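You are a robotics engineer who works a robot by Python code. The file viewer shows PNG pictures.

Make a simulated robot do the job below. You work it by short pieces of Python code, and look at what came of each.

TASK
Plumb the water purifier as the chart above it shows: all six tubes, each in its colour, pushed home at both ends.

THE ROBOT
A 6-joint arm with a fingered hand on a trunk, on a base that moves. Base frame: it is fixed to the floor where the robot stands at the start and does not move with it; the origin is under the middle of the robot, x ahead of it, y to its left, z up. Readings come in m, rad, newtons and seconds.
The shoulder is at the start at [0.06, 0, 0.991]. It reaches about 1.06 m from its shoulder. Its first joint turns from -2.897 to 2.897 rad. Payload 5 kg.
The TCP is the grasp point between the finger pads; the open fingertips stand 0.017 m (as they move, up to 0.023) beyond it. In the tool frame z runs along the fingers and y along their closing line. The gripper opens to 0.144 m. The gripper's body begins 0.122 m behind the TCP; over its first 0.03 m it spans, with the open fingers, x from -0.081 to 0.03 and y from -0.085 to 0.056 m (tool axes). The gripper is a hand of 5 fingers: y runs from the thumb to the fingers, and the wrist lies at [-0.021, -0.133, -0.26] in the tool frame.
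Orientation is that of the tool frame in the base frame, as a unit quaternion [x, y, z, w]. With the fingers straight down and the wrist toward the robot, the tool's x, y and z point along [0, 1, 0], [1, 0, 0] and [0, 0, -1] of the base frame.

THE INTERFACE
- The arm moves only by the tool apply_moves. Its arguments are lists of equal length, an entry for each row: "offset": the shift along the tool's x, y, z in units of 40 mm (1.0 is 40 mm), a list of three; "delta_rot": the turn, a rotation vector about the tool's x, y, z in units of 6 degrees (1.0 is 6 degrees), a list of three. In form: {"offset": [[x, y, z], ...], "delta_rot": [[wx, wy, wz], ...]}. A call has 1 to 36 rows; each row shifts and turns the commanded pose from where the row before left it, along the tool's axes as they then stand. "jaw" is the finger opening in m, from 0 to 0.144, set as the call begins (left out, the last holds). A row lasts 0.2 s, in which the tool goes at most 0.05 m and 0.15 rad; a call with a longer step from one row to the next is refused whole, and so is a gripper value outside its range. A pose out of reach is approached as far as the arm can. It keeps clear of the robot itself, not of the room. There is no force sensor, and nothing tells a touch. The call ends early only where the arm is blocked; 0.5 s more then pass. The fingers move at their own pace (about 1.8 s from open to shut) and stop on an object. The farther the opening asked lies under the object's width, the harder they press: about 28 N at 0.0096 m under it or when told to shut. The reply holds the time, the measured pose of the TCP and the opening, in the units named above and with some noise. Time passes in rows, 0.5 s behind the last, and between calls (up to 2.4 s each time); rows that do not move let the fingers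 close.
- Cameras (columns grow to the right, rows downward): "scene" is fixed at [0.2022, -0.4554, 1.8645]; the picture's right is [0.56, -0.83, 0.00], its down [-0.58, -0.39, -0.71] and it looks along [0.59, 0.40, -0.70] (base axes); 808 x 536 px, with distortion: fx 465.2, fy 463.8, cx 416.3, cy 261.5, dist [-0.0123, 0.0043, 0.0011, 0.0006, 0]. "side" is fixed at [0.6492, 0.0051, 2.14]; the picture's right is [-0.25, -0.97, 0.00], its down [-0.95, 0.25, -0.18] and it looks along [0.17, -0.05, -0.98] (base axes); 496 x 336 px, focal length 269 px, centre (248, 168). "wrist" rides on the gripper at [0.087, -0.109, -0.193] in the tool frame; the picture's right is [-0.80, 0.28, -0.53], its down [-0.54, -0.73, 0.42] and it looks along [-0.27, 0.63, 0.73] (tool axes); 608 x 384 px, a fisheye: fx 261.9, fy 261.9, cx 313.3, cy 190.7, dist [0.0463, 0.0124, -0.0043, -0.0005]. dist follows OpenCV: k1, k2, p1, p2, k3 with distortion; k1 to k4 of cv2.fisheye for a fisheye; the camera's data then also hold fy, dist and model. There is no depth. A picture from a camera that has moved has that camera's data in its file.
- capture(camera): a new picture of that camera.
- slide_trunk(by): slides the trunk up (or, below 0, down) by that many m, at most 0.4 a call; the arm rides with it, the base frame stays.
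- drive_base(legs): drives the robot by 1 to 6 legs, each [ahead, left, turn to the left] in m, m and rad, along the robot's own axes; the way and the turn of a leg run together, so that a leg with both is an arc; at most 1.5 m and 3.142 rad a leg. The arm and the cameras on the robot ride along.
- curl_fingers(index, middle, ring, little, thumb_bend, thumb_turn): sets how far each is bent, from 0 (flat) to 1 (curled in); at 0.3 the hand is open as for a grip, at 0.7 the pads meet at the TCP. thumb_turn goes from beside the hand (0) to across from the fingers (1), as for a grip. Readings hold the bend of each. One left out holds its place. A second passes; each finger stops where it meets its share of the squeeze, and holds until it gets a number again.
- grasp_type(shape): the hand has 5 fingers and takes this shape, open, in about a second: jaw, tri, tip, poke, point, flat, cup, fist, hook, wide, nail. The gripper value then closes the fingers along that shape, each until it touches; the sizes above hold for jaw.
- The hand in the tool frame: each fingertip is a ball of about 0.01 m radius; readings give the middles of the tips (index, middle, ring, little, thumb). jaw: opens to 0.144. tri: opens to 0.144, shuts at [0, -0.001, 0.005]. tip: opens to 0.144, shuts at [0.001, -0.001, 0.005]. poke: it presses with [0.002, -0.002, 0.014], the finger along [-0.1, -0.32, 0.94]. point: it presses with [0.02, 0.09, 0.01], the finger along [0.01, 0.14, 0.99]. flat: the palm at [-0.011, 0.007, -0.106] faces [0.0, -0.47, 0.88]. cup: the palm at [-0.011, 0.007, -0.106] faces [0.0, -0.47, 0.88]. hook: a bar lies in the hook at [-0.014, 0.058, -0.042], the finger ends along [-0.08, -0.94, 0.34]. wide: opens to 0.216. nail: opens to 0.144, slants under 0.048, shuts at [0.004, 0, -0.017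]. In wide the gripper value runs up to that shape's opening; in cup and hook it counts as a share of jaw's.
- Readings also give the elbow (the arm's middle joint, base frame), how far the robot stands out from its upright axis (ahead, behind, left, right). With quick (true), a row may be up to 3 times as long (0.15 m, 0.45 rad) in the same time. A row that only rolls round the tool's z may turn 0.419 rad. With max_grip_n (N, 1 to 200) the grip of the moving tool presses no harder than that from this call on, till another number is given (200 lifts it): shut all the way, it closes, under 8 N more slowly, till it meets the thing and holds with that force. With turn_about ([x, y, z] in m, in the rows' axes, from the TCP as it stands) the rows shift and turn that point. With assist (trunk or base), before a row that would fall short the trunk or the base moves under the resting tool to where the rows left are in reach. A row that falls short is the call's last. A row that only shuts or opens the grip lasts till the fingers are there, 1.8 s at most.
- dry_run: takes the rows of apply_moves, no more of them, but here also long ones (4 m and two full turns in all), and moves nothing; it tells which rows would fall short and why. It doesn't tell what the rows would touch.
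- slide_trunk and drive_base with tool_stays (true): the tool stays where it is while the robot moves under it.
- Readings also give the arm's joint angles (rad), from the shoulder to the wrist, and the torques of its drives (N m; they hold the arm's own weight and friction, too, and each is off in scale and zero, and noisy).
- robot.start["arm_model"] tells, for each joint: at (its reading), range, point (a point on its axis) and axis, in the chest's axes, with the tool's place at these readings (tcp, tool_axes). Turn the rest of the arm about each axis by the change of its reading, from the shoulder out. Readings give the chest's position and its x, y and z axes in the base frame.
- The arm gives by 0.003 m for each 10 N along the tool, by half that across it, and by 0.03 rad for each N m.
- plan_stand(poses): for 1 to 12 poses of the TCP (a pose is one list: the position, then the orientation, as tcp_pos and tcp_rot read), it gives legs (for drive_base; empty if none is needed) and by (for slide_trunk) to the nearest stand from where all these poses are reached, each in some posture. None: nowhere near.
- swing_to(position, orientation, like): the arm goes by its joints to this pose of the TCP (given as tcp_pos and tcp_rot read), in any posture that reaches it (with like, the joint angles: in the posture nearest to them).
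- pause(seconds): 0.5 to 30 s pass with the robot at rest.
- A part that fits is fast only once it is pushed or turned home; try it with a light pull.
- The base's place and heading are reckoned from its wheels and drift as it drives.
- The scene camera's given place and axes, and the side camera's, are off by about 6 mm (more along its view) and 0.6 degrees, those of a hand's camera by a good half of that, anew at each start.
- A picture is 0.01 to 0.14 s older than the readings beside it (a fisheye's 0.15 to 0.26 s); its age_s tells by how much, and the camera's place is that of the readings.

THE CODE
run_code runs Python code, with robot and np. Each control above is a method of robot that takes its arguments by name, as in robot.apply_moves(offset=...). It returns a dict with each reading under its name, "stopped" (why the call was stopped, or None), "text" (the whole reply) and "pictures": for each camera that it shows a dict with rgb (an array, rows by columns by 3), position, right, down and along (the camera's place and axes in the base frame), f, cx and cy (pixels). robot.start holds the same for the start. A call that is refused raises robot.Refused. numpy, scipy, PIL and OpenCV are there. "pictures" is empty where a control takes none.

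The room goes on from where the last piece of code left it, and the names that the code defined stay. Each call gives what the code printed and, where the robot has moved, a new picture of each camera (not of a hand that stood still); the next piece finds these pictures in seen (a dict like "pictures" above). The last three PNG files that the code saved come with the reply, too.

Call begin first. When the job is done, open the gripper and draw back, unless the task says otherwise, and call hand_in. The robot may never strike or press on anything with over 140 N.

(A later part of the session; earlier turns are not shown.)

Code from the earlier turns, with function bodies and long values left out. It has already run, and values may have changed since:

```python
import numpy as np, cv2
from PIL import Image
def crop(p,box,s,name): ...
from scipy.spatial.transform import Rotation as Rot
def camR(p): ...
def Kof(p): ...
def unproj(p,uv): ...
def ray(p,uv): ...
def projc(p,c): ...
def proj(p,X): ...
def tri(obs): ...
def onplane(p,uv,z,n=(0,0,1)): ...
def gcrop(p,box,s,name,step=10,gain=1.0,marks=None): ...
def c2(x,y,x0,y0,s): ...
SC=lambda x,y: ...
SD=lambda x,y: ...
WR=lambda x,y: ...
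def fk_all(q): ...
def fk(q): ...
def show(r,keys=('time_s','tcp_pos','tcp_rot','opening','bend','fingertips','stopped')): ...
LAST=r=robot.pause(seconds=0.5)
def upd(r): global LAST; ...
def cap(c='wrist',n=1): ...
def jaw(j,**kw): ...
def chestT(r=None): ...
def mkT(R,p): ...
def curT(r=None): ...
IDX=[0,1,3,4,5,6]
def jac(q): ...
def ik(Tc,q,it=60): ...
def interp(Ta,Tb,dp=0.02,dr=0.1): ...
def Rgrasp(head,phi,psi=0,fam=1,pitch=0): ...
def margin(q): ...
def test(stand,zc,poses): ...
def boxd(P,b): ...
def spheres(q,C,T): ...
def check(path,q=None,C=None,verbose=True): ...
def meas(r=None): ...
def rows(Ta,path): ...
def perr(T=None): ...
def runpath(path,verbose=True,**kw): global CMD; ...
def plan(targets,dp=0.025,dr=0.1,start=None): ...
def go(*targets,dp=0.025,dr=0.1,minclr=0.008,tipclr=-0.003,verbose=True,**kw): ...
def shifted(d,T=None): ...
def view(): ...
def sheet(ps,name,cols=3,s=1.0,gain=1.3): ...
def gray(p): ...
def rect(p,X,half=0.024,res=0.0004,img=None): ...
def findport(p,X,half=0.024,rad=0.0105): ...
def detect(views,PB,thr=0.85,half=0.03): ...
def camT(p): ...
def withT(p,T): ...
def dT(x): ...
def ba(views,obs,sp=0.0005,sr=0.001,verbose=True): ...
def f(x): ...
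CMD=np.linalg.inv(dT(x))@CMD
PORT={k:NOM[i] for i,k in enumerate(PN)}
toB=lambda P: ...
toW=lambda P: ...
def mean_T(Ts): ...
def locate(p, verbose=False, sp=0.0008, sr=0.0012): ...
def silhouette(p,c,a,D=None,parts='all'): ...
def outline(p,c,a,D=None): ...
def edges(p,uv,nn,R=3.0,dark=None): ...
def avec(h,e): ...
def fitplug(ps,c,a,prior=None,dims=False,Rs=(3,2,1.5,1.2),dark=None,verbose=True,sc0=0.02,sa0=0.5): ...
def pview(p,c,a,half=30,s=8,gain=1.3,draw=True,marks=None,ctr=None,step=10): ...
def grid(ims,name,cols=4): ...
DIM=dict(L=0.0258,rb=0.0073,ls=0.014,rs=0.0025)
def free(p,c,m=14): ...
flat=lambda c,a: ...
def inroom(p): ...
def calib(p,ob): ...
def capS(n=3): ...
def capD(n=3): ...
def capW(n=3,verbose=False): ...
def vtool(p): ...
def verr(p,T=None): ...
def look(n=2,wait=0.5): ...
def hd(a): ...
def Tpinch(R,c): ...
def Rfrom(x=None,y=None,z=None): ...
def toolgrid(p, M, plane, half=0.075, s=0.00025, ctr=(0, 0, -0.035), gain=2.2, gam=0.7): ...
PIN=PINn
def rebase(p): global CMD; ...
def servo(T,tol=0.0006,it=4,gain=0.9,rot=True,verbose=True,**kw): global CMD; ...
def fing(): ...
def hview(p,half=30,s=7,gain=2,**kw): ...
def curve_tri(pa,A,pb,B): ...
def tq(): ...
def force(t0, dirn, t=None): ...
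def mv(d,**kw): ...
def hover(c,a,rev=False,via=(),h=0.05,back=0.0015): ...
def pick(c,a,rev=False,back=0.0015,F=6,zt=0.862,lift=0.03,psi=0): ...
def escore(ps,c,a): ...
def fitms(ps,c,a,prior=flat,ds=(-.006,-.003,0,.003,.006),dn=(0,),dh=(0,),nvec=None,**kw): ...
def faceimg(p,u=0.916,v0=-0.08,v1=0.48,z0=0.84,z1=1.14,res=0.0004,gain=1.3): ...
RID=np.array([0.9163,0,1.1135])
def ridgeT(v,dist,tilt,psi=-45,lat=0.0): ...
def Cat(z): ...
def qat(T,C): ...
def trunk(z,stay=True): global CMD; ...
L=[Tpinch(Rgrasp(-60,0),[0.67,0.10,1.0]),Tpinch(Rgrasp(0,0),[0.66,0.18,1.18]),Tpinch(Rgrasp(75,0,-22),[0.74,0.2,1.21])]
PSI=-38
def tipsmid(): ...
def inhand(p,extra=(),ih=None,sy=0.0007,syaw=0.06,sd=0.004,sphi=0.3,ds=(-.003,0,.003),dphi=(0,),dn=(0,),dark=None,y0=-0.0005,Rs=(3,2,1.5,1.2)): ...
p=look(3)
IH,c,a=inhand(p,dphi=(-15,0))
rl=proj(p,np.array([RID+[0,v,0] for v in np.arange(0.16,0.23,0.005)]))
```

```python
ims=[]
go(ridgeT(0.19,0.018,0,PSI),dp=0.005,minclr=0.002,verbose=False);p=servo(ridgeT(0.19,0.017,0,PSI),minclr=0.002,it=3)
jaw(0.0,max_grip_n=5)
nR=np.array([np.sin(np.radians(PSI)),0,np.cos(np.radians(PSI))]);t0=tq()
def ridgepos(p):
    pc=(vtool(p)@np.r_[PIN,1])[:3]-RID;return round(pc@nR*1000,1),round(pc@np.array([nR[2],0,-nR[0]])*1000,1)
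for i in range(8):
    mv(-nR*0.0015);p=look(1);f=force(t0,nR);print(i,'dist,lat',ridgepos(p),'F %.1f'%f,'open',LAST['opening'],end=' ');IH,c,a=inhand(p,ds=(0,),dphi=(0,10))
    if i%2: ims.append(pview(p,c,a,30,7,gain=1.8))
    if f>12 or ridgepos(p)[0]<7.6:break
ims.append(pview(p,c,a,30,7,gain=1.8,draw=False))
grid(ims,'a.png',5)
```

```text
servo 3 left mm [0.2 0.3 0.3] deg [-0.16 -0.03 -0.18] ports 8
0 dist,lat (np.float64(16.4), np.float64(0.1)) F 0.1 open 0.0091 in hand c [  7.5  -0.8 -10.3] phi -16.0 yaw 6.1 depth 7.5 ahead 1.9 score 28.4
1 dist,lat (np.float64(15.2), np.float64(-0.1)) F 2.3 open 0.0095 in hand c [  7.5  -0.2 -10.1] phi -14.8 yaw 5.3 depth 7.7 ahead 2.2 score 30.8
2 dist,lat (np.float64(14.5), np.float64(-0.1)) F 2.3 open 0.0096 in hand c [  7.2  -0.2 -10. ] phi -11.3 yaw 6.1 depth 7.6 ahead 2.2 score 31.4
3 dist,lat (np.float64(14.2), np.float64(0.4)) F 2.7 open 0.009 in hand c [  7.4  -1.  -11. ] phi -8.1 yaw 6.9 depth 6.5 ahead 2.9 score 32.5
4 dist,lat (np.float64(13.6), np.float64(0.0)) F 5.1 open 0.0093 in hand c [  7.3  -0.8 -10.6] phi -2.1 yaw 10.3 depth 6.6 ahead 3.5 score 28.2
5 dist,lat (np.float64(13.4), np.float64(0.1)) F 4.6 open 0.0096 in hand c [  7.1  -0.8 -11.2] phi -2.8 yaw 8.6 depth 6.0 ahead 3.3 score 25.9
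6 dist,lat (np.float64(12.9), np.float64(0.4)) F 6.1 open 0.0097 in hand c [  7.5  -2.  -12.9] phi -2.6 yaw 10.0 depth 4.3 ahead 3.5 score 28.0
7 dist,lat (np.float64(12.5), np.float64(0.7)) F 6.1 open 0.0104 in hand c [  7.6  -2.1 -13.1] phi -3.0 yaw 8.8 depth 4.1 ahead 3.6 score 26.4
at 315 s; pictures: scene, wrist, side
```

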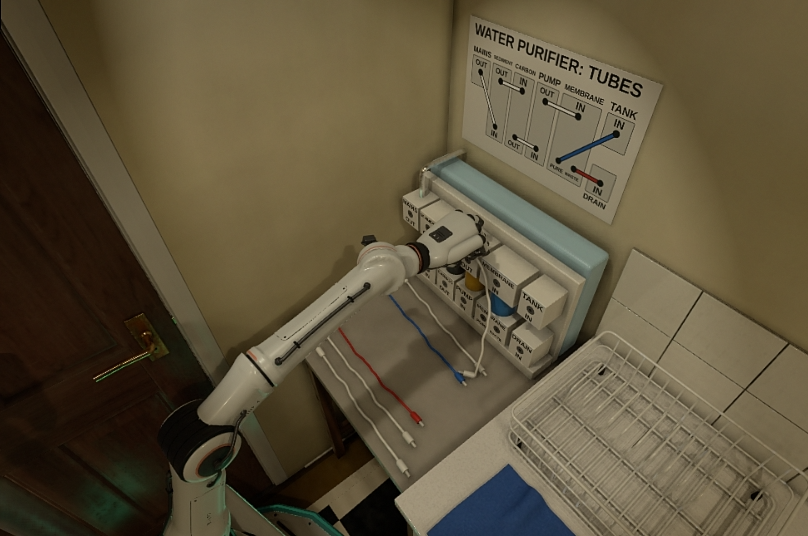

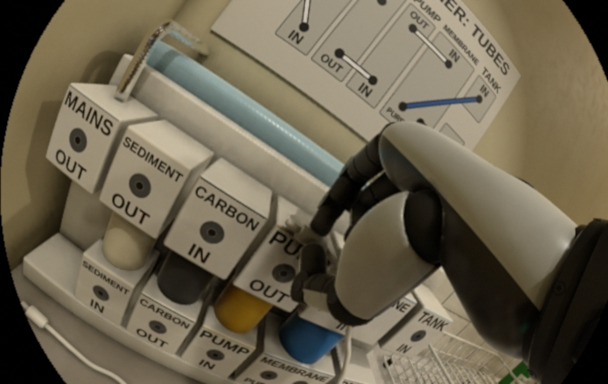

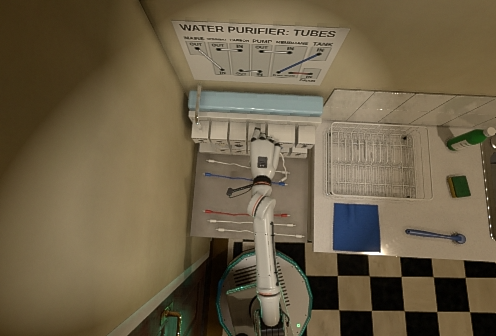

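```python
def grid(ims,name,cols=4):
    H=max(i.shape[0] for i in ims);W=max(i.shape[1] for i in ims)
    ims=[np.pad(i,((0,H-i.shape[0]),(0,W-i.shape[1]),(0,0))) for i in ims]
    cols=min(cols,len(ims))
    while len(ims)%cols: ims.append(ims[0]*0)
    im=np.vstack([np.hstack(ims[i:i+cols]) for i in range(0,len(ims),cols)]);s=min(1,1900/max(im.shape[:2]))
    if s<1: im=cv2.resize(im,None,fx=s,fy=s,interpolation=cv2.INTER_AREA)
    Image.fromarray(im).save(name)
def turn(axis_tool,deg,about=None,T=None):
    T=CMD if T is None else T;about=PIN if about is None else about
    R=Rot.from_rotvec(np.array(axis_tool,float)*np.radians(deg)).as_matrix();return T@mkT(R,about-R@about)
def tilt_of(p):
    R=vtool(p)[:3,:3];return np.degrees(np.arctan2(R[1,2],R[1,0]))
def ridgeplug(p):
    M=vtool(p);pc=(M@np.r_[PIN,1])[:3];return RID+nR*0.0073+[0,pc[1]+0.002,0],np.array([0,1.,0])
ims=[pview(p,*ridgeplug(p),30,7,gain=1.8)];print(verr(p,ridgeT(0.19,0.0125,0,PSI)))
for i in range(3):
    go(turn([0,1,0],-5),minclr=-0.01,tipclr=-0.015,verbose=False,dr=0.05);p=look(2)
    print(i,'tilt %.1f'%tilt_of(p),'dist,lat',ridgepos(p),'F~%.1f'%force(t0,nR),fing());ims.append(pview(p,*ridgeplug(p),30,7,gain=1.8))
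grid(ims,'a.png',4)
```

```text
(array([0.6, 0.4, 0.5]), array([ 0.27, -0.32,  0.21]))
0 tilt -4.8 dist,lat (np.float64(12.0), np.float64(0.1)) F~7.5 open 0.0105 idx [0.0051, 0.012, -0.0174] th [0.0029, -0.0171, -0.0189] tq [1.17, -17.99, -1.1, -14.26, -0.78, -2.55, -0.06]
1 tilt -9.4 dist,lat (np.float64(11.6), np.float64(-0.4)) F~9.4 open 0.0106 idx [0.0051, 0.012, -0.0174] th [0.0029, -0.0171, -0.0189] tq [0.89, -17.87, -1.67, -13.96, -0.77, -2.02, 0.05]
2 tilt -14.5 dist,lat (np.float64(9.7), np.float64(-1.3)) F~4.2 open 0.0096 idx [0.0056, 0.0136, -0.0163] th [0.0035, -0.0179, -0.0187] tq [0.71, -21.91, -1.71, -14.88, -1.39, -2.72, 0.28]
at 319 s; pictures: scene, wrist, side, a.png
```

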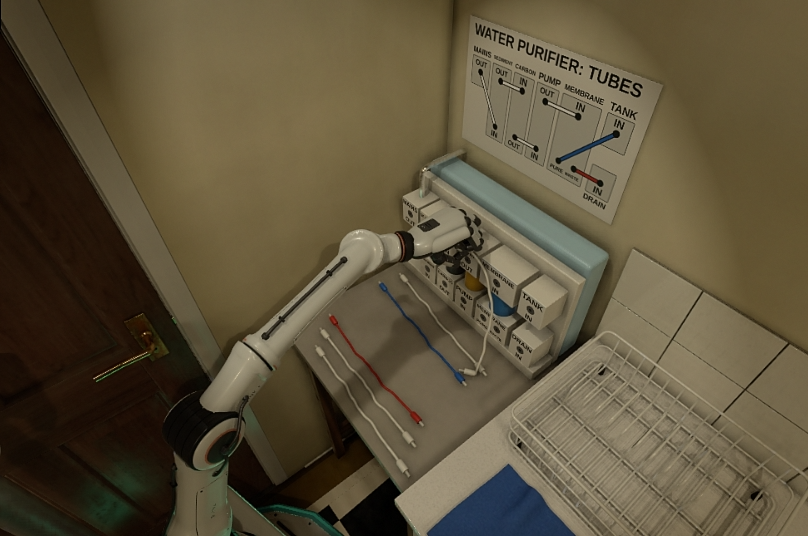

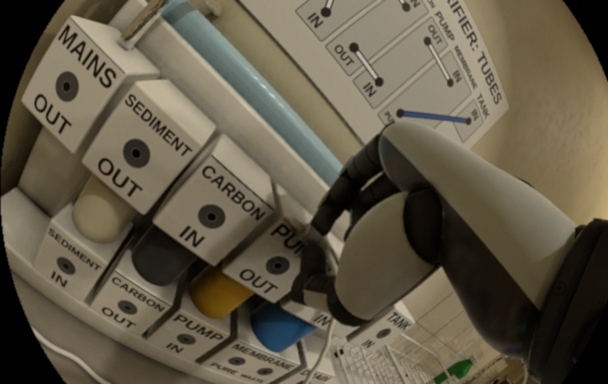

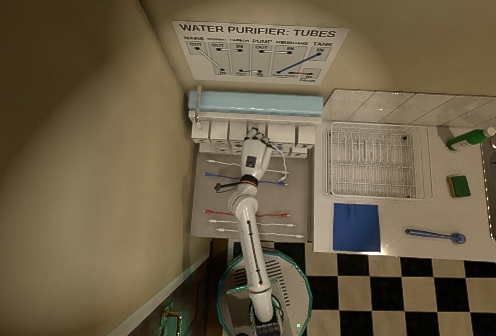

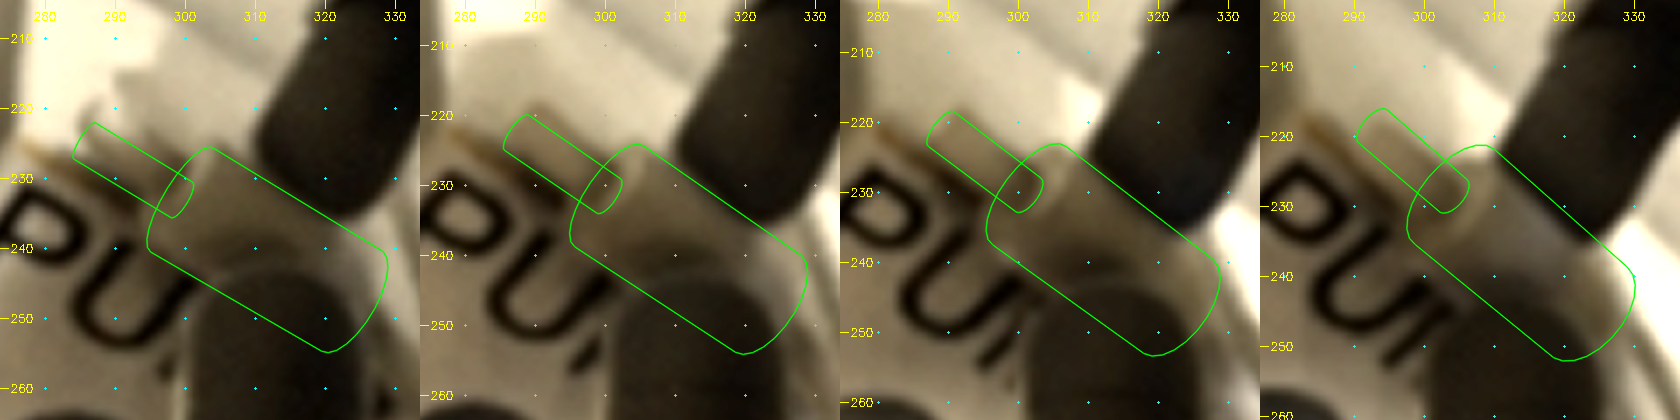

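```python
ims=[]
for i in range(6):
    go(turn([0,1,0],7.5),minclr=-0.01,tipclr=-0.015,verbose=False,dr=0.05);p=look(2)
    print(i,'tilt %.1f'%tilt_of(p),'dist,lat',ridgepos(p),fing());ims.append(pview(p,*ridgeplug(p),30,7,gain=1.8))
    if ridgepos(p)[0]<6.5: mv(nR*0.0015)
    if LAST['opening']<0.007:break
grid(ims,'a.png',3)
```

```text
0 tilt -7.3 dist,lat (np.float64(9.2), np.float64(-0.8)) open 0.0099 idx [0.0056, 0.0136, -0.0163] th [0.0036, -0.0181, -0.019] tq [0.37, -21.0, -1.16, -16.2, -0.9, -3.2, 0.28]
1 tilt 0.0 dist,lat (np.float64(8.5), np.float64(-0.7)) open 0.0100 idx [0.0056, 0.0136, -0.0163] th [0.0036, -0.0181, -0.019] tq [0.73, -21.6, -1.04, -17.2, -0.5, -3.74, 0.14]
2 tilt 7.4 dist,lat (np.float64(7.4), np.float64(-0.6)) open 0.0111 idx [0.0047, 0.0115, -0.017] th [0.0043, -0.0185, -0.018] tq [0.39, -22.31, -0.72, -17.17, -0.01, -3.76, -0.01]
3 tilt 15.2 dist,lat (np.float64(7.7), np.float64(-1.0)) open 0.0106 idx [0.0053, 0.0132, -0.0171] th [0.0043, -0.0185, -0.018] tq [0.14, -22.68, -1.17, -16.96, 0.48, -2.77, -0.03]
4 tilt 22.5 dist,lat (np.float64(8.7), np.float64(-1.0)) open 0.0096 idx [0.0053, 0.0132, -0.0171] th [0.0039, -0.0185, -0.0167] tq [0.42, -23.06, -1.24, -16.81, 1.14, -2.62, -0.08]
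5 tilt 30.0 dist,lat (np.float64(8.7), np.float64(-1.1)) open 0.0095 idx [0.0053, 0.0132, -0.0171] th [0.0027, -0.0187, -0.0166] tq [-0.31, -22.51, -1.46, -16.25, 1.55, -1.64, -0.15]
at 327 s; pictures: scene, wrist, side, a.png
```

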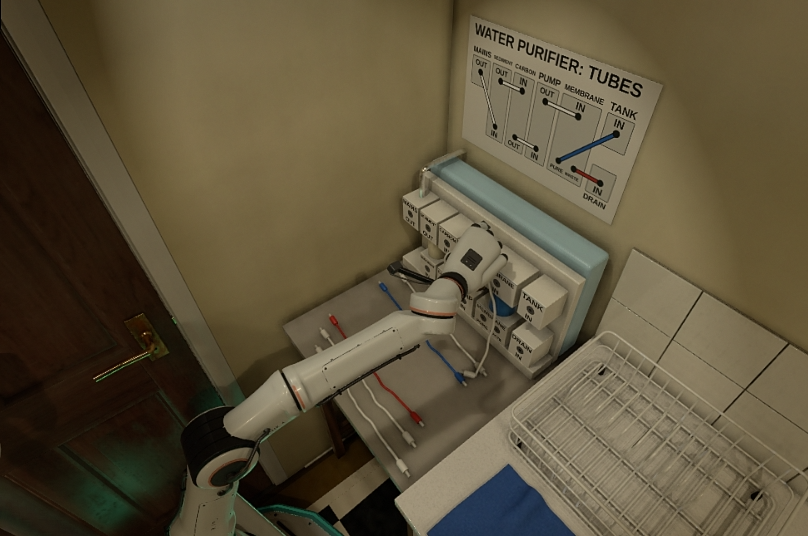

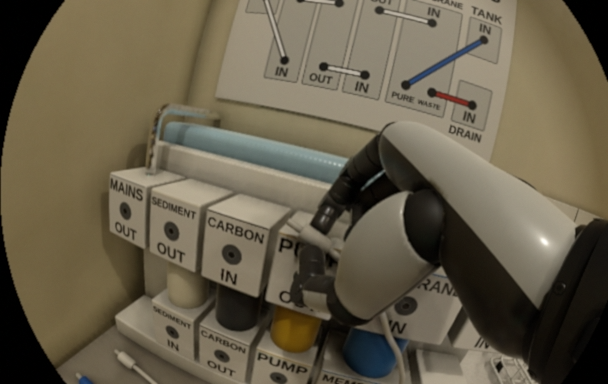

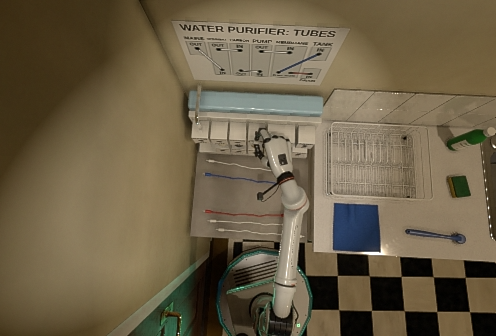

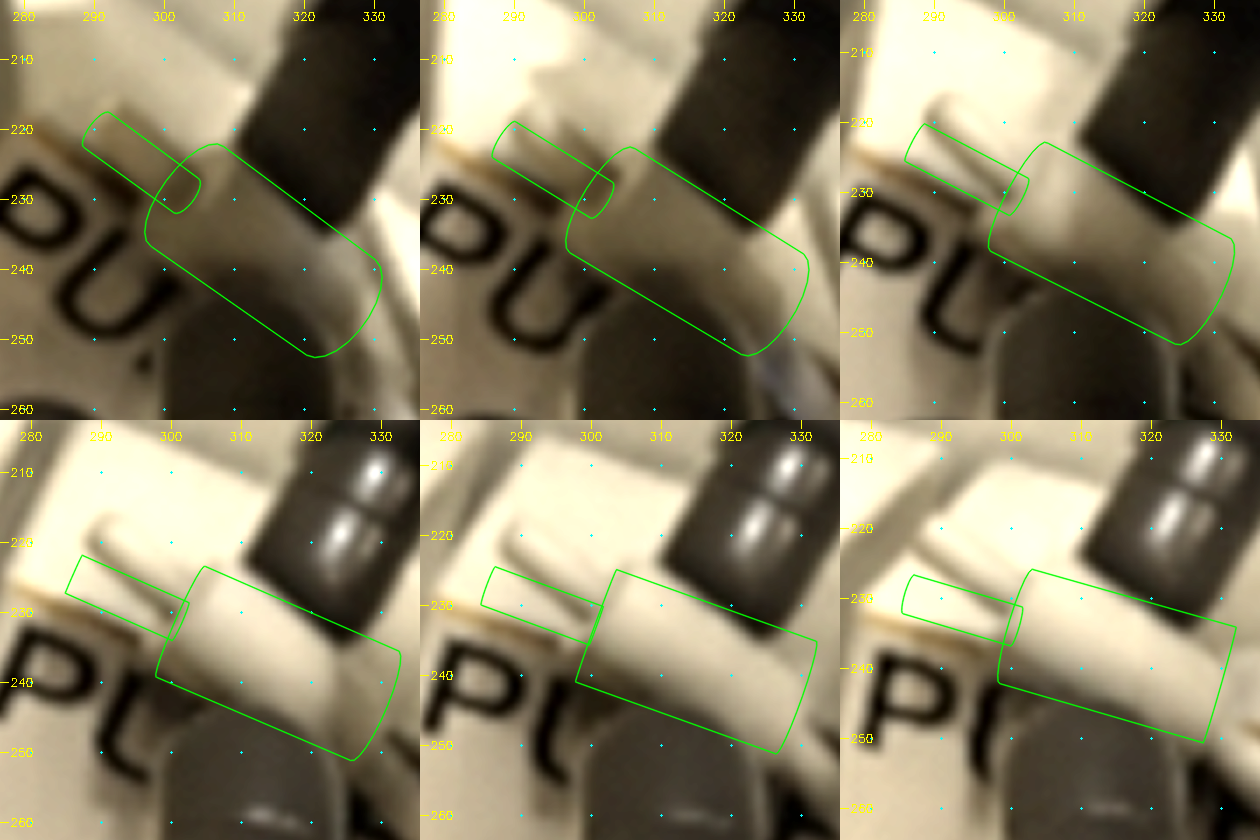

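```python
jaw(0.0,max_grip_n=26);p=look(2,wait=1);print(fing(),ridgepos(p));ims=[pview(p,*ridgeplug(p),30,7,gain=1.5)]
mv(nR*0.04,dp=0.008);p=look(2);rebase(p);print(fing());ims.append(hview(p,30,7,gain=1.5))
go(Tpinch(Rgrasp(50,28,0),[0.78,0.25,1.05]),dp=0.015,dr=0.06);trunk(0.97);p=look(2);rebase(p);ims.append(hview(p,30,7,gain=1.5))
go(Tpinch(Rgrasp(0,28,0),[0.83,0.25,0.96]),dp=0.015,dr=0.06);p=look(3);rebase(p);print(fing());ims.append(hview(p,30,7,gain=1.5))
ps=capS(4);IH=(np.array([0.006,-0.0005,-0.015]),np.array([np.cos(.3),0.05,np.sin(.3)]))
IH,c,a=inhand(p,[ps],dphi=(-15,0,15),sphi=0.5,syaw=0.15)
grid(ims+[pview(p,c,a,30,7,gain=1.5),pview(ps,c,a,21,10,gain=1.5),pview(ps,c,a,21,10,gain=1.5,draw=False)],'a.png',4)
```

```text
open 0.0086 idx [0.0104, 0.0119, -0.0172] th [0.0031, -0.016, -0.0186] tq [-0.15, -22.39, -0.99, -16.22, 1.33, -1.23, -0.1] (np.float64(8.1), np.float64(0.0))
open 0.0086 idx [0.0046, 0.0121, -0.0166] th [0.0038, -0.0163, -0.0193] tq [-0.37, -25.49, -1.11, -17.34, 1.9, -1.03, 0.02]
at [0.7825 0.2523 1.0353] err mm/deg [-1.  -1.2  1.9] [ 0.04 -0.22  0.16] open 0.0077
trunk 0.9694 [0.783 0.253 1.033] [0.007, 0.044, 0.0, 1.789, -0.723, 0.74, 1.29]
at [0.834  0.2512 0.9436] err mm/deg [-0.9  1.7  0.2] [-0.09  0.48  0.08] open 0.0073
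open 0.0073 idx [0.0046, 0.0121, -0.0166] th [0.0024, -0.0161, -0.0181] tq [-0.08, -30.26, -1.14, -14.38, -2.63, -0.68, -0.06]
in hand c [  6.6  -0.8 -18. ] phi 6.5 yaw 1.2 depth -1.3 ahead 3.0 score 56.0
at 346 s; pictures: scene, wrist, side, a.png
```

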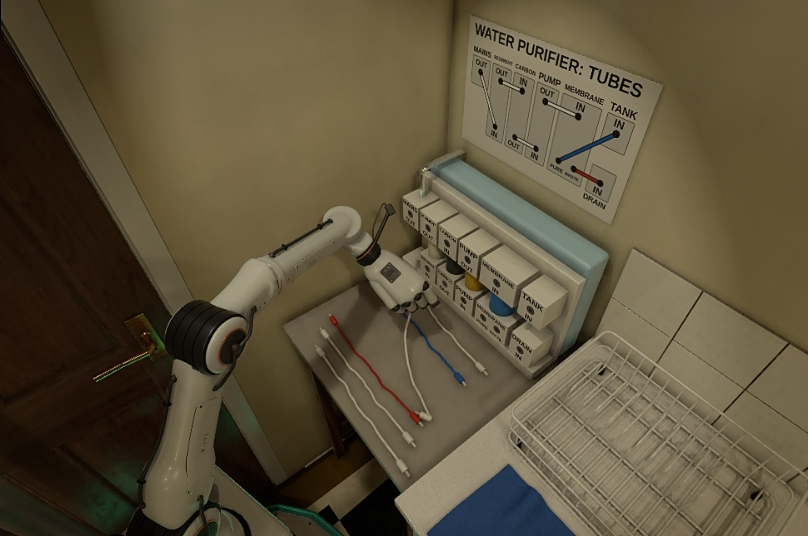

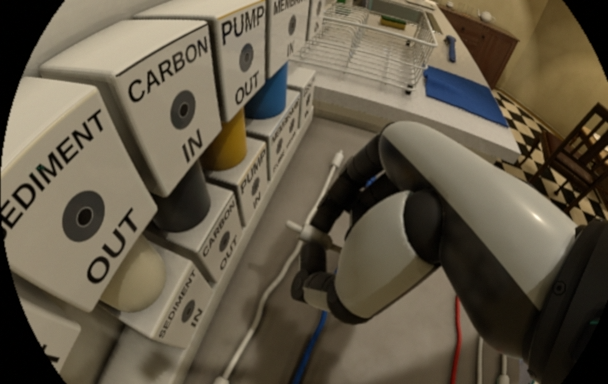

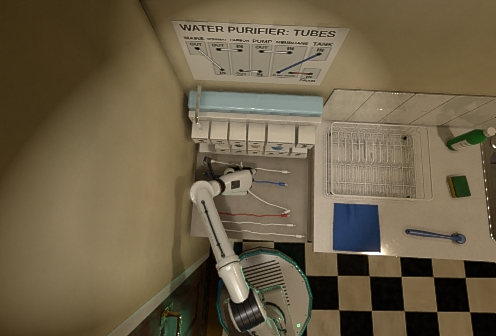

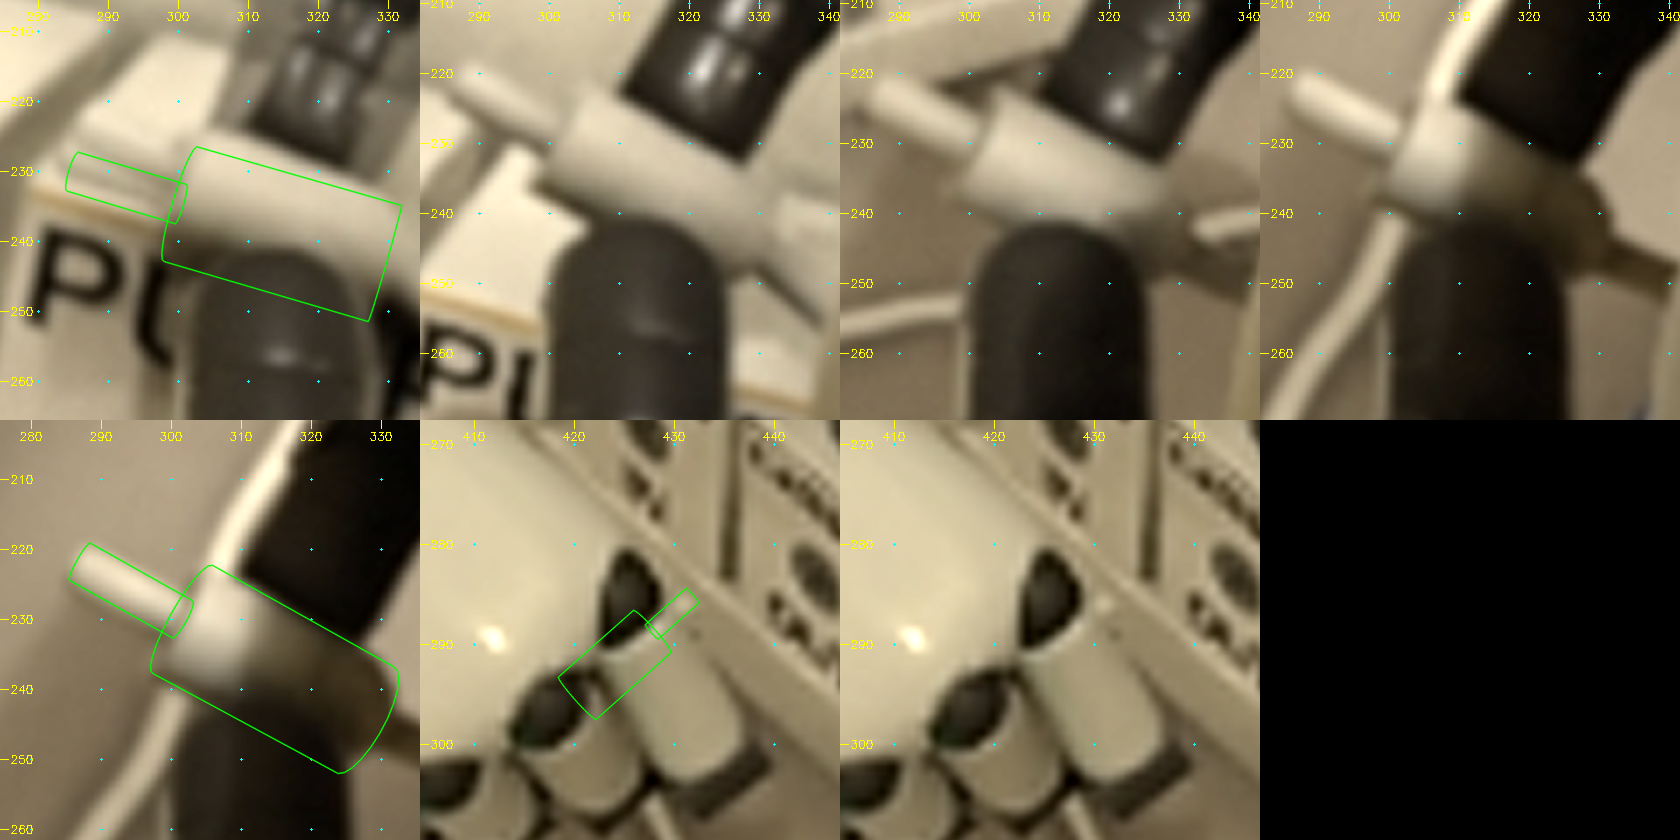

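```python
p0=p
go(Tpinch(Rgrasp(-45,28,0),[0.76,0.12,0.96]),dp=0.015,dr=0.06);p=look(4);rebase(p);print(fing())
ps=capS(6)
IH,c,a=inhand(p,[ps],dphi=(-10,0,10,20),sphi=0.5,syaw=0.2,sy=0.001)
grid([hview(p0,26,11,gain=1.4),hview(p,26,11,gain=1.4),pview(p,c,a,26,11,gain=1.4),pview(ps,c,a,18,16,gain=1.5,draw=False),pview(ps,c,a,18,16,gain=1.5)],'a.png',3)
```

```text
at [0.7628 0.1145 0.9441] err mm/deg [-0.3 -1.7  0.7] [ 0.25  0.48 -0.21] open 0.0073
open 0.0073 idx [0.0053, 0.0121, -0.0172] th [0.0038, -0.0155, -0.0184] tq [-0.19, -29.28, -0.99, -12.99, -2.11, -0.37, -0.02]
in hand c [  6.5  -0.1 -17. ] phi 6.9 yaw 1.2 depth -0.3 ahead 3.0 score 79.2
at 350 s; pictures: scene, wrist, side, a.png
```

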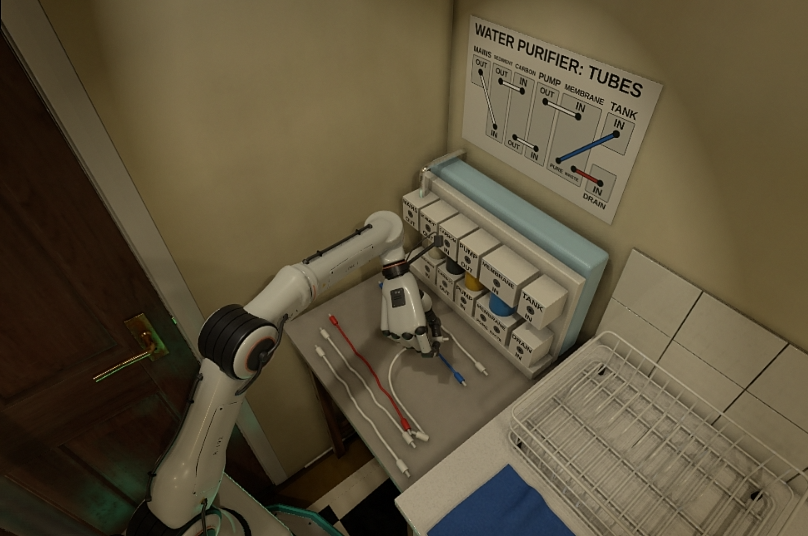

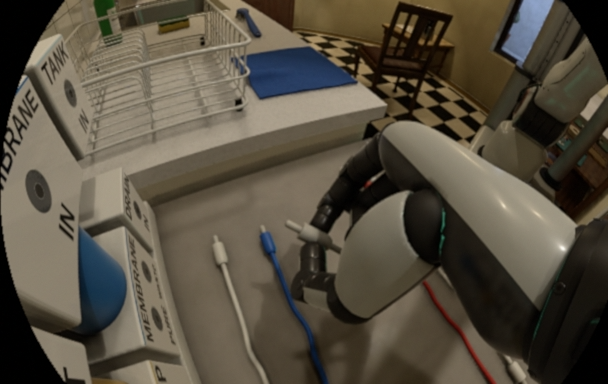

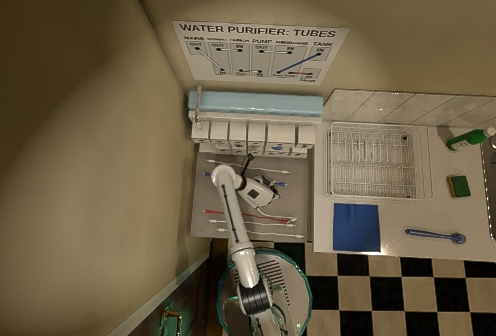

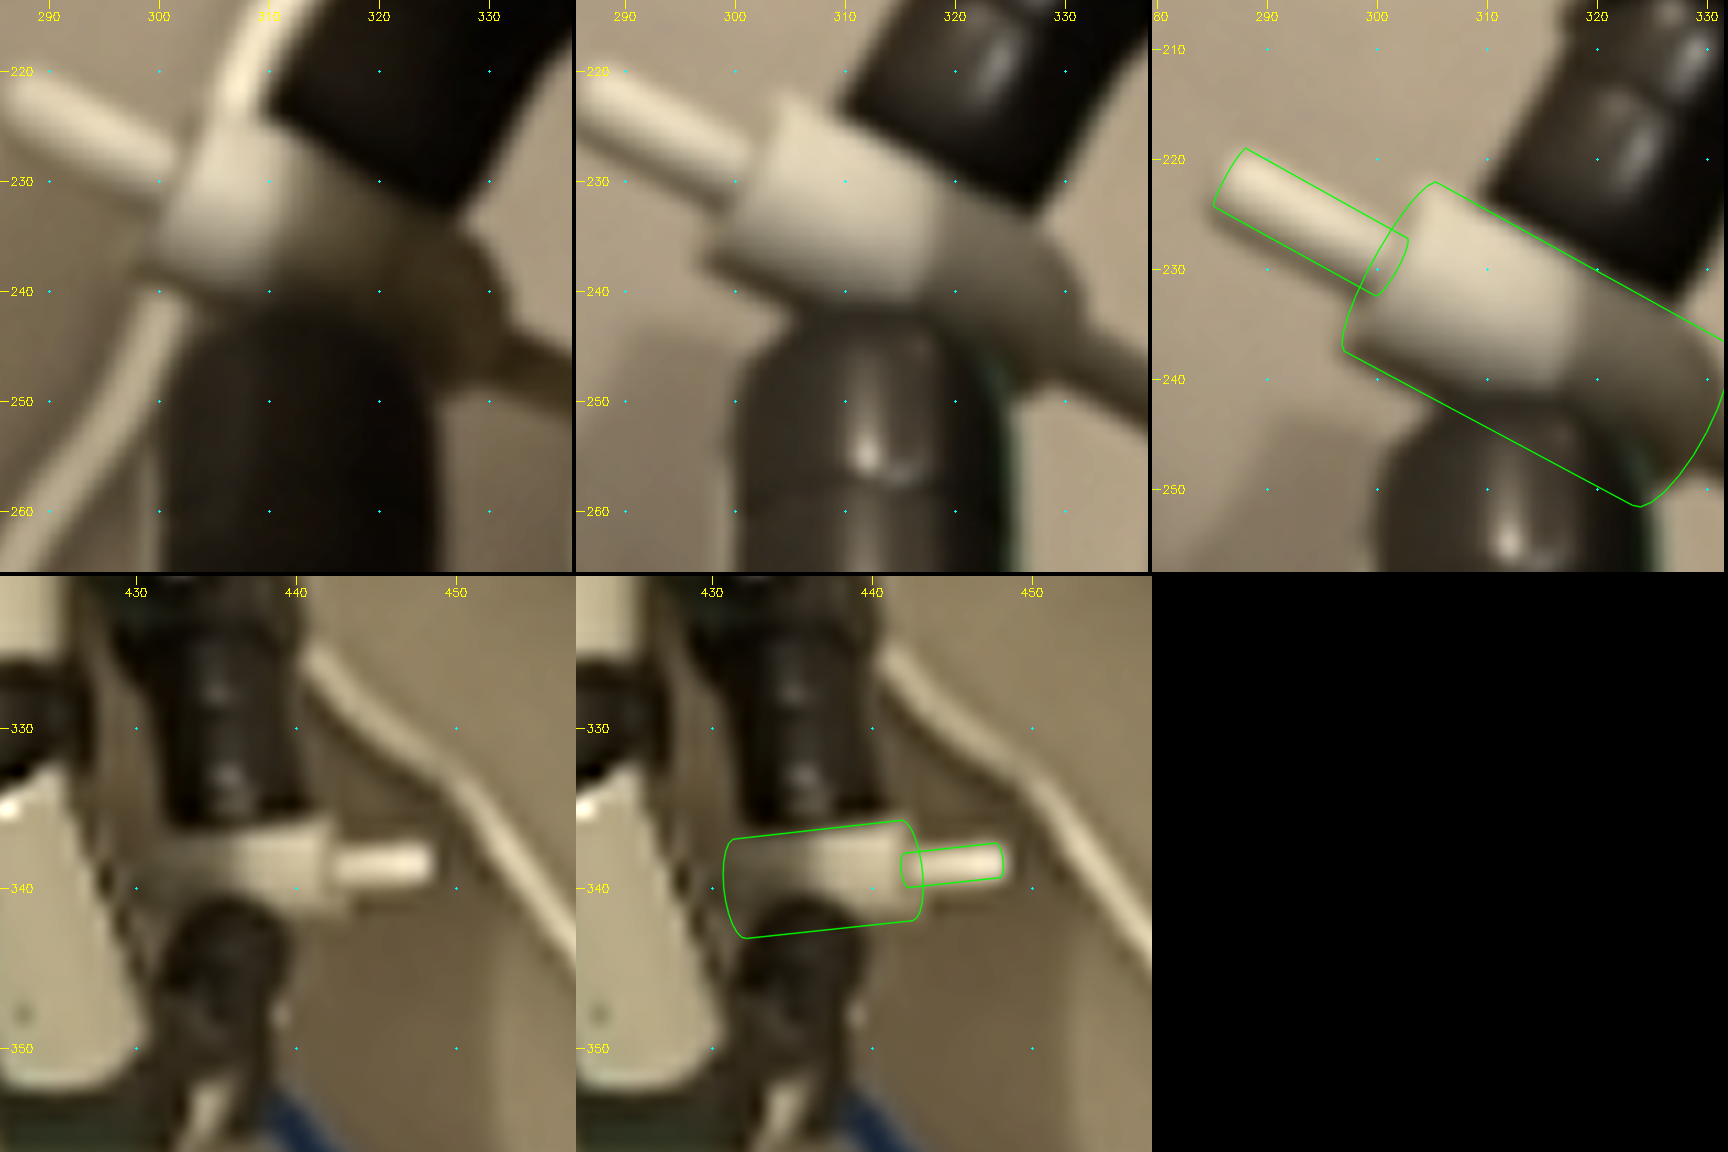

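```python
go(Tpinch(Rgrasp(-45,40,0),[0.76,0.12,0.93]),Tpinch(Rgrasp(-45,52,0),[0.76,0.12,0.915]),dp=0.01,dr=0.05);p=look(2);rebase(p)
ims=[]
for F in (26,10,5,3):
    jaw(0.0,max_grip_n=F);p=look(2,wait=1.5);ps=capS(3);print(F,fing());IH,c,a=inhand(p,[ps],dphi=(0,10,20),sphi=0.5,syaw=0.2,sy=0.001,ds=(0,))
    ims+=[pview(p,c,a,28,7,gain=1.4),pview(ps,c,a,18,11,gain=1.5)]
    if np.degrees(np.arctan2(IH[1][2],IH[1][0]))>25:break
grid(ims[::2]+ims[1::2],'a.png',len(ims)//2)
```

```text
at [0.7672 0.1124 0.9012] err mm/deg [-0.4  0.7 -0.6] [ 0.14  0.24 -0.23] open 0.0073
26 open 0.0073 idx [0.0053, 0.0121, -0.0172] th [0.0038, -0.0155, -0.0184] tq [0.0, -29.31, -1.42, -12.34, -2.44, 0.08, -0.12]
in hand c [  7.   -0.4 -17.6] phi 9.5 yaw 1.9 depth -1.2 ahead 3.4 score 74.7
10 open 0.0081 idx [0.0051, 0.0139, -0.0153] th [0.0028, -0.0173, -0.0167] tq [-0.38, -29.48, -0.59, -11.83, -2.43, 0.07, -0.19]
in hand c [  6.8  -0.7 -17.1] phi 10.3 yaw 2.0 depth -0.7 ahead 3.2 score 75.9
5 open 0.0087 idx [0.0047, 0.0128, -0.0158] th [0.0043, -0.0166, -0.0173] tq [-0.81, -29.72, -1.11, -11.86, -2.43, 0.1, -0.14]
in hand c [  7.   -0.7 -17. ] phi 10.6 yaw 1.6 depth -0.7 ahead 3.4 score 78.0
3 open 0.0086 idx [0.0057, 0.0145, -0.0157] th [0.003, -0.0164, -0.0174] tq [0.33, -29.45, -0.38, -11.86, -2.47, 0.18, -0.15]
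in hand c [  6.9  -0.5 -16.6] phi 10.9 yaw 1.1 depth -0.2 ahead 3.4 score 78.8
at 361 s; pictures: scene, wrist, side, a.png
```

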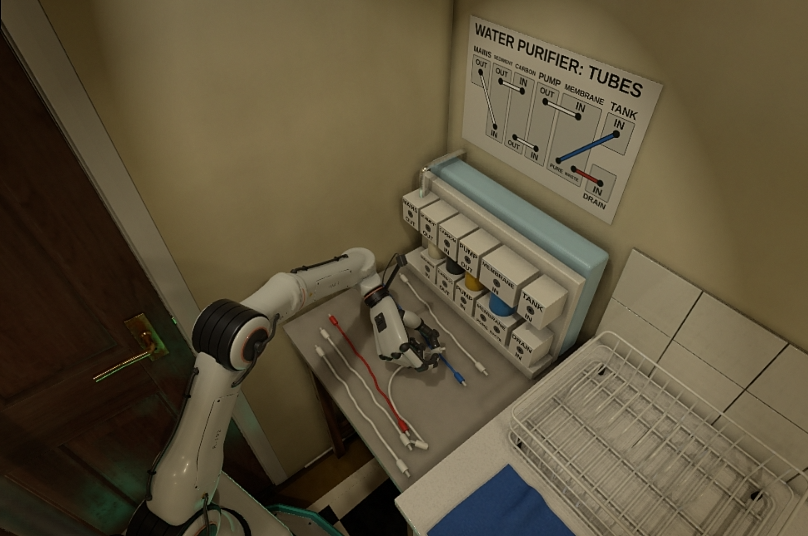

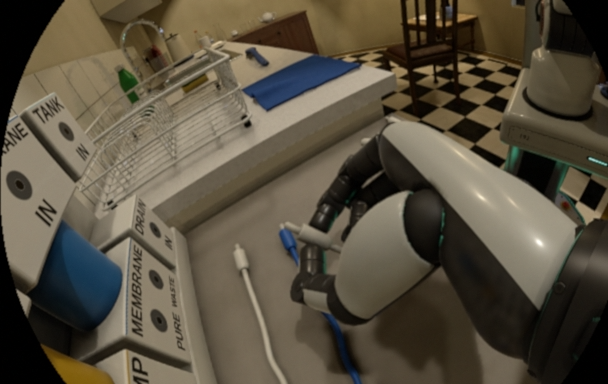

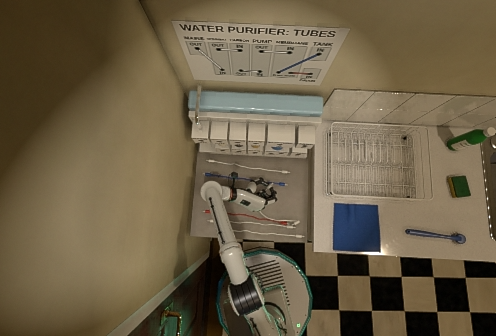

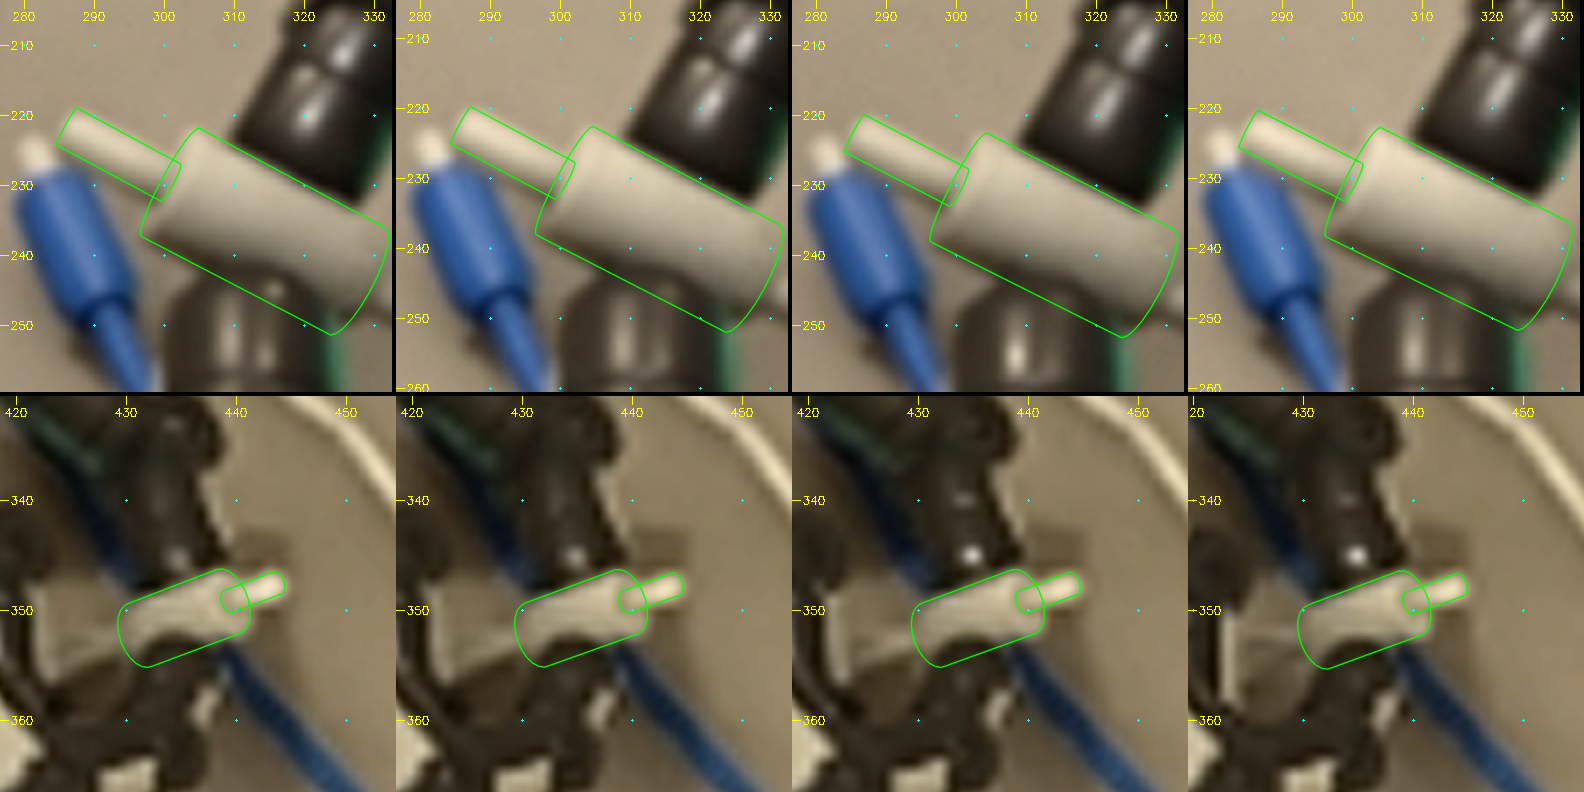

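```python
def phi_of(ih): return np.degrees(np.arctan2(ih[1][2],ih[1][0]))
def tip_t(ih): return ih[0]+ih[1]*(DIM['L']/2+DIM['ls'])
def Ttip(R,X,ih=None): return mkT(R,np.array(X)-R@tip_t(ih or IH))
jaw(0.0,max_grip_n=10)
vE=0.135;tau0=phi_of(IH)+5
R1=Rgrasp(0,tau0,5);Xe=np.array([0.9235,vE,1.0365-0.0025-0.004])
L=[Tpinch(Rgrasp(-30,30,0),[0.77,0.14,1.0]),Ttip(R1,Xe-[0.05,0,0])]
check(plan(L+[Ttip(R1,Xe)]))
go(*L,dp=0.015,dr=0.06);p=servo(L[-1],it=2,tol=0.001);IH,c,a=inhand(p,ds=(0,),sphi=0.06,syaw=0.03,sd=0.001)
go(Ttip(R1,Xe),dp=0.008,minclr=0.003,tipclr=0.003);p=look(2);print(verr(p,Ttip(R1,Xe)),p['nports'],fing())
M=vtool(p);c=M[:3,:3]@IH[0]+M[:3,3];a=M[:3,:3]@IH[1];ps=capS()
grid([pview(p,c,a,36,7,gain=1.4),pview(ps,c,a,21,12,gain=1.4),pview(ps,c,a,21,12,gain=1.4,draw=False)],'a.png')
```

```text
{'err': np.float64(0.0), 'margin': np.float64(0.39), 'maxdq': np.float64(0.17), 'minq6': np.float64(1.72), 'q': array([ 0.07,  0.72,  0.8 , -1.19,  1.84,  1.33]), 'tips': (0.0125, 'itip', 'pur', 12), 'body': (0.0122, 'iDIP', 'pur', 12)}
at [0.845  0.1343 1.0088] err mm/deg [ 0.4 -2.5 -1.1] [-0.06  0.16 -0.16] open 0.0083
servo 1 left mm [1.1 0.7 0.3] deg [-0.03 -0.11  0.16] ports 0
in hand c [  6.2  -0.5 -16.6] phi 15.9 yaw 2.6 depth -0.4 ahead 2.7 score 26.0
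at [0.897  0.1369 1.0114] err mm/deg [ 1.7 -0.3 -1.1] [-0.06  0.16 -0.16] open 0.0082
(array([ 1.9, -0.1, -0.8]), array([ 0.01,  0.08, -0.15])) 0 open 0.0082 idx [0.0046, 0.013, -0.0158] th [0.0028, -0.0172, -0.0168] tq [-1.05, -33.83, -1.87, -15.51, -2.28, -1.38, -0.04]
at 373 s; pictures: scene, wrist, side, a.png
```

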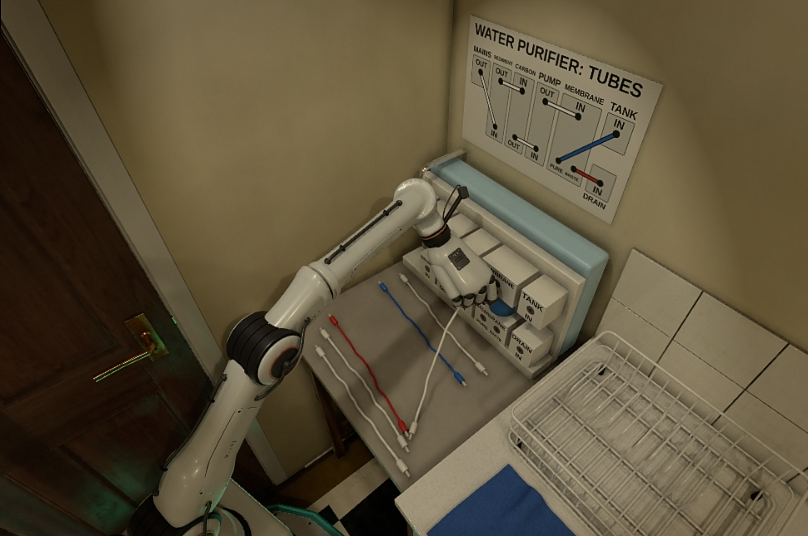

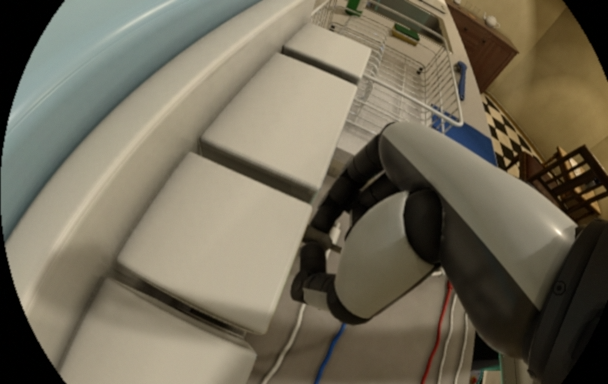

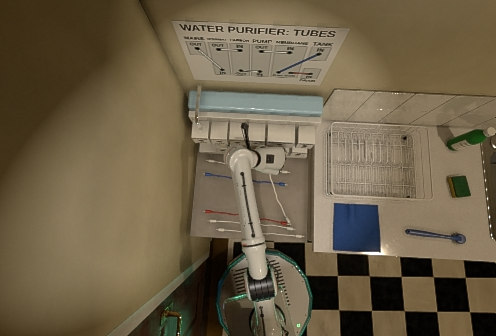

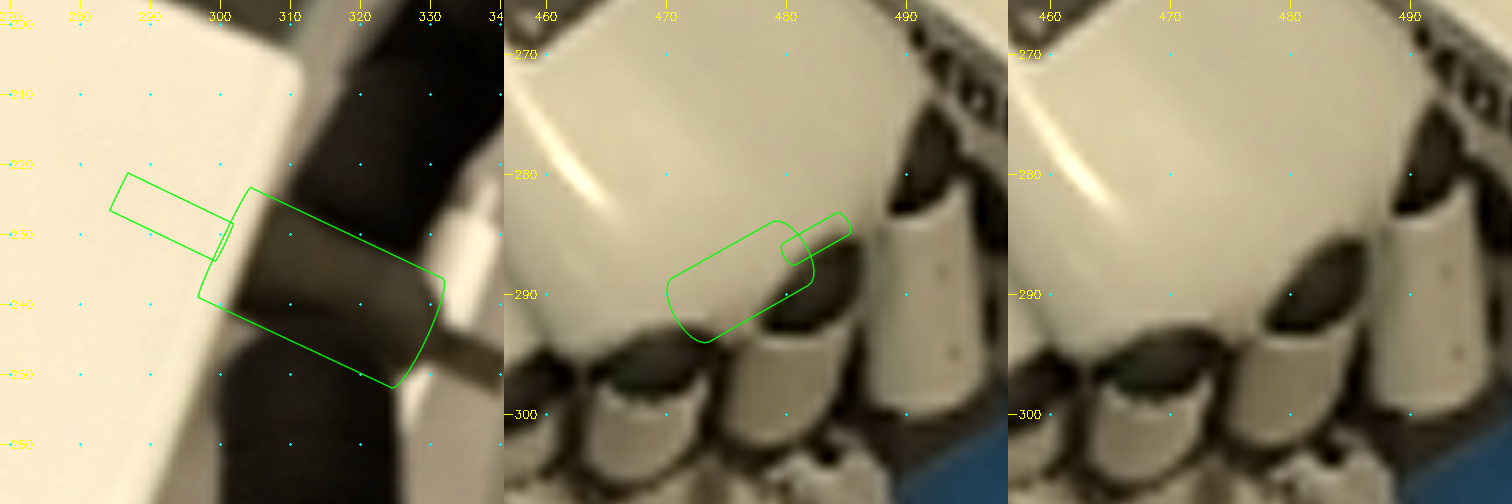

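```python
ims=[];t0=tq()
for i in range(4):
    go(turn([0,1,0],6.5),minclr=0.002,tipclr=0.0,verbose=False,dr=0.04);p=look(2);M=vtool(p)
    print('tau %.1f'%np.degrees(np.arcsin(M[2,0])),np.round((M@np.r_[PIN,1])[:3],4),fing(),p['nports'])
    IH2,c,a=inhand(p,ds=(0,),dphi=(0,8,16),sphi=0.4,syaw=0.02,sd=0.001)
    ims.append(pview(p,c,a,30,7,gain=1.5))
grid(ims,'a.png')
```

```text
tau 21.9 [0.8942 0.1365 1.0292] open 0.0078 idx [0.0038, 0.0136, -0.0159] th [0.0036, -0.0161, -0.0173] tq [-0.66, -33.59, -0.53, -16.24, -2.51, -1.59, -0.01] 0
in hand c [  7.1  -0.5 -16.1] phi 22.1 yaw 2.1 depth -0.5 ahead 3.7 score 29.2
tau 28.3 [0.8956 0.1371 1.0285] open 0.0081 idx [0.0055, 0.0131, -0.0154] th [0.0035, -0.0162, -0.0176] tq [-0.86, -32.07, -0.77, -17.18, -2.59, -1.41, -0.03] 1
in hand c [  7.   -1.3 -16.7] phi 20.2 yaw -1.6 depth -0.9 ahead 3.4 score 21.6
tau 34.9 [0.8945 0.1374 1.0283] open 0.0074 idx [0.0035, 0.0133, -0.0167] th [0.0028, -0.0163, -0.0169] tq [-0.15, -30.95, -1.58, -16.69, -2.78, -1.46, 0.01] 2
in hand c [  6.4  -0.7 -16.2] phi 34.0 yaw 2.6 depth -1.0 ahead 2.8 score 28.6
tau 41.2 [0.894  0.1375 1.0294] open 0.0069 idx [0.0049, 0.0122, -0.0163] th [0.0028, -0.0163, -0.0169] tq [-0.37, -28.96, -0.63, -16.58, -2.82, -1.22, -0.04] 3
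in hand c [  6.3  -0.4 -15.8] phi 40.8 yaw 2.0 depth -0.9 ahead 2.9 score 25.6
at 391 s; pictures: scene, wrist, side, a.png
```

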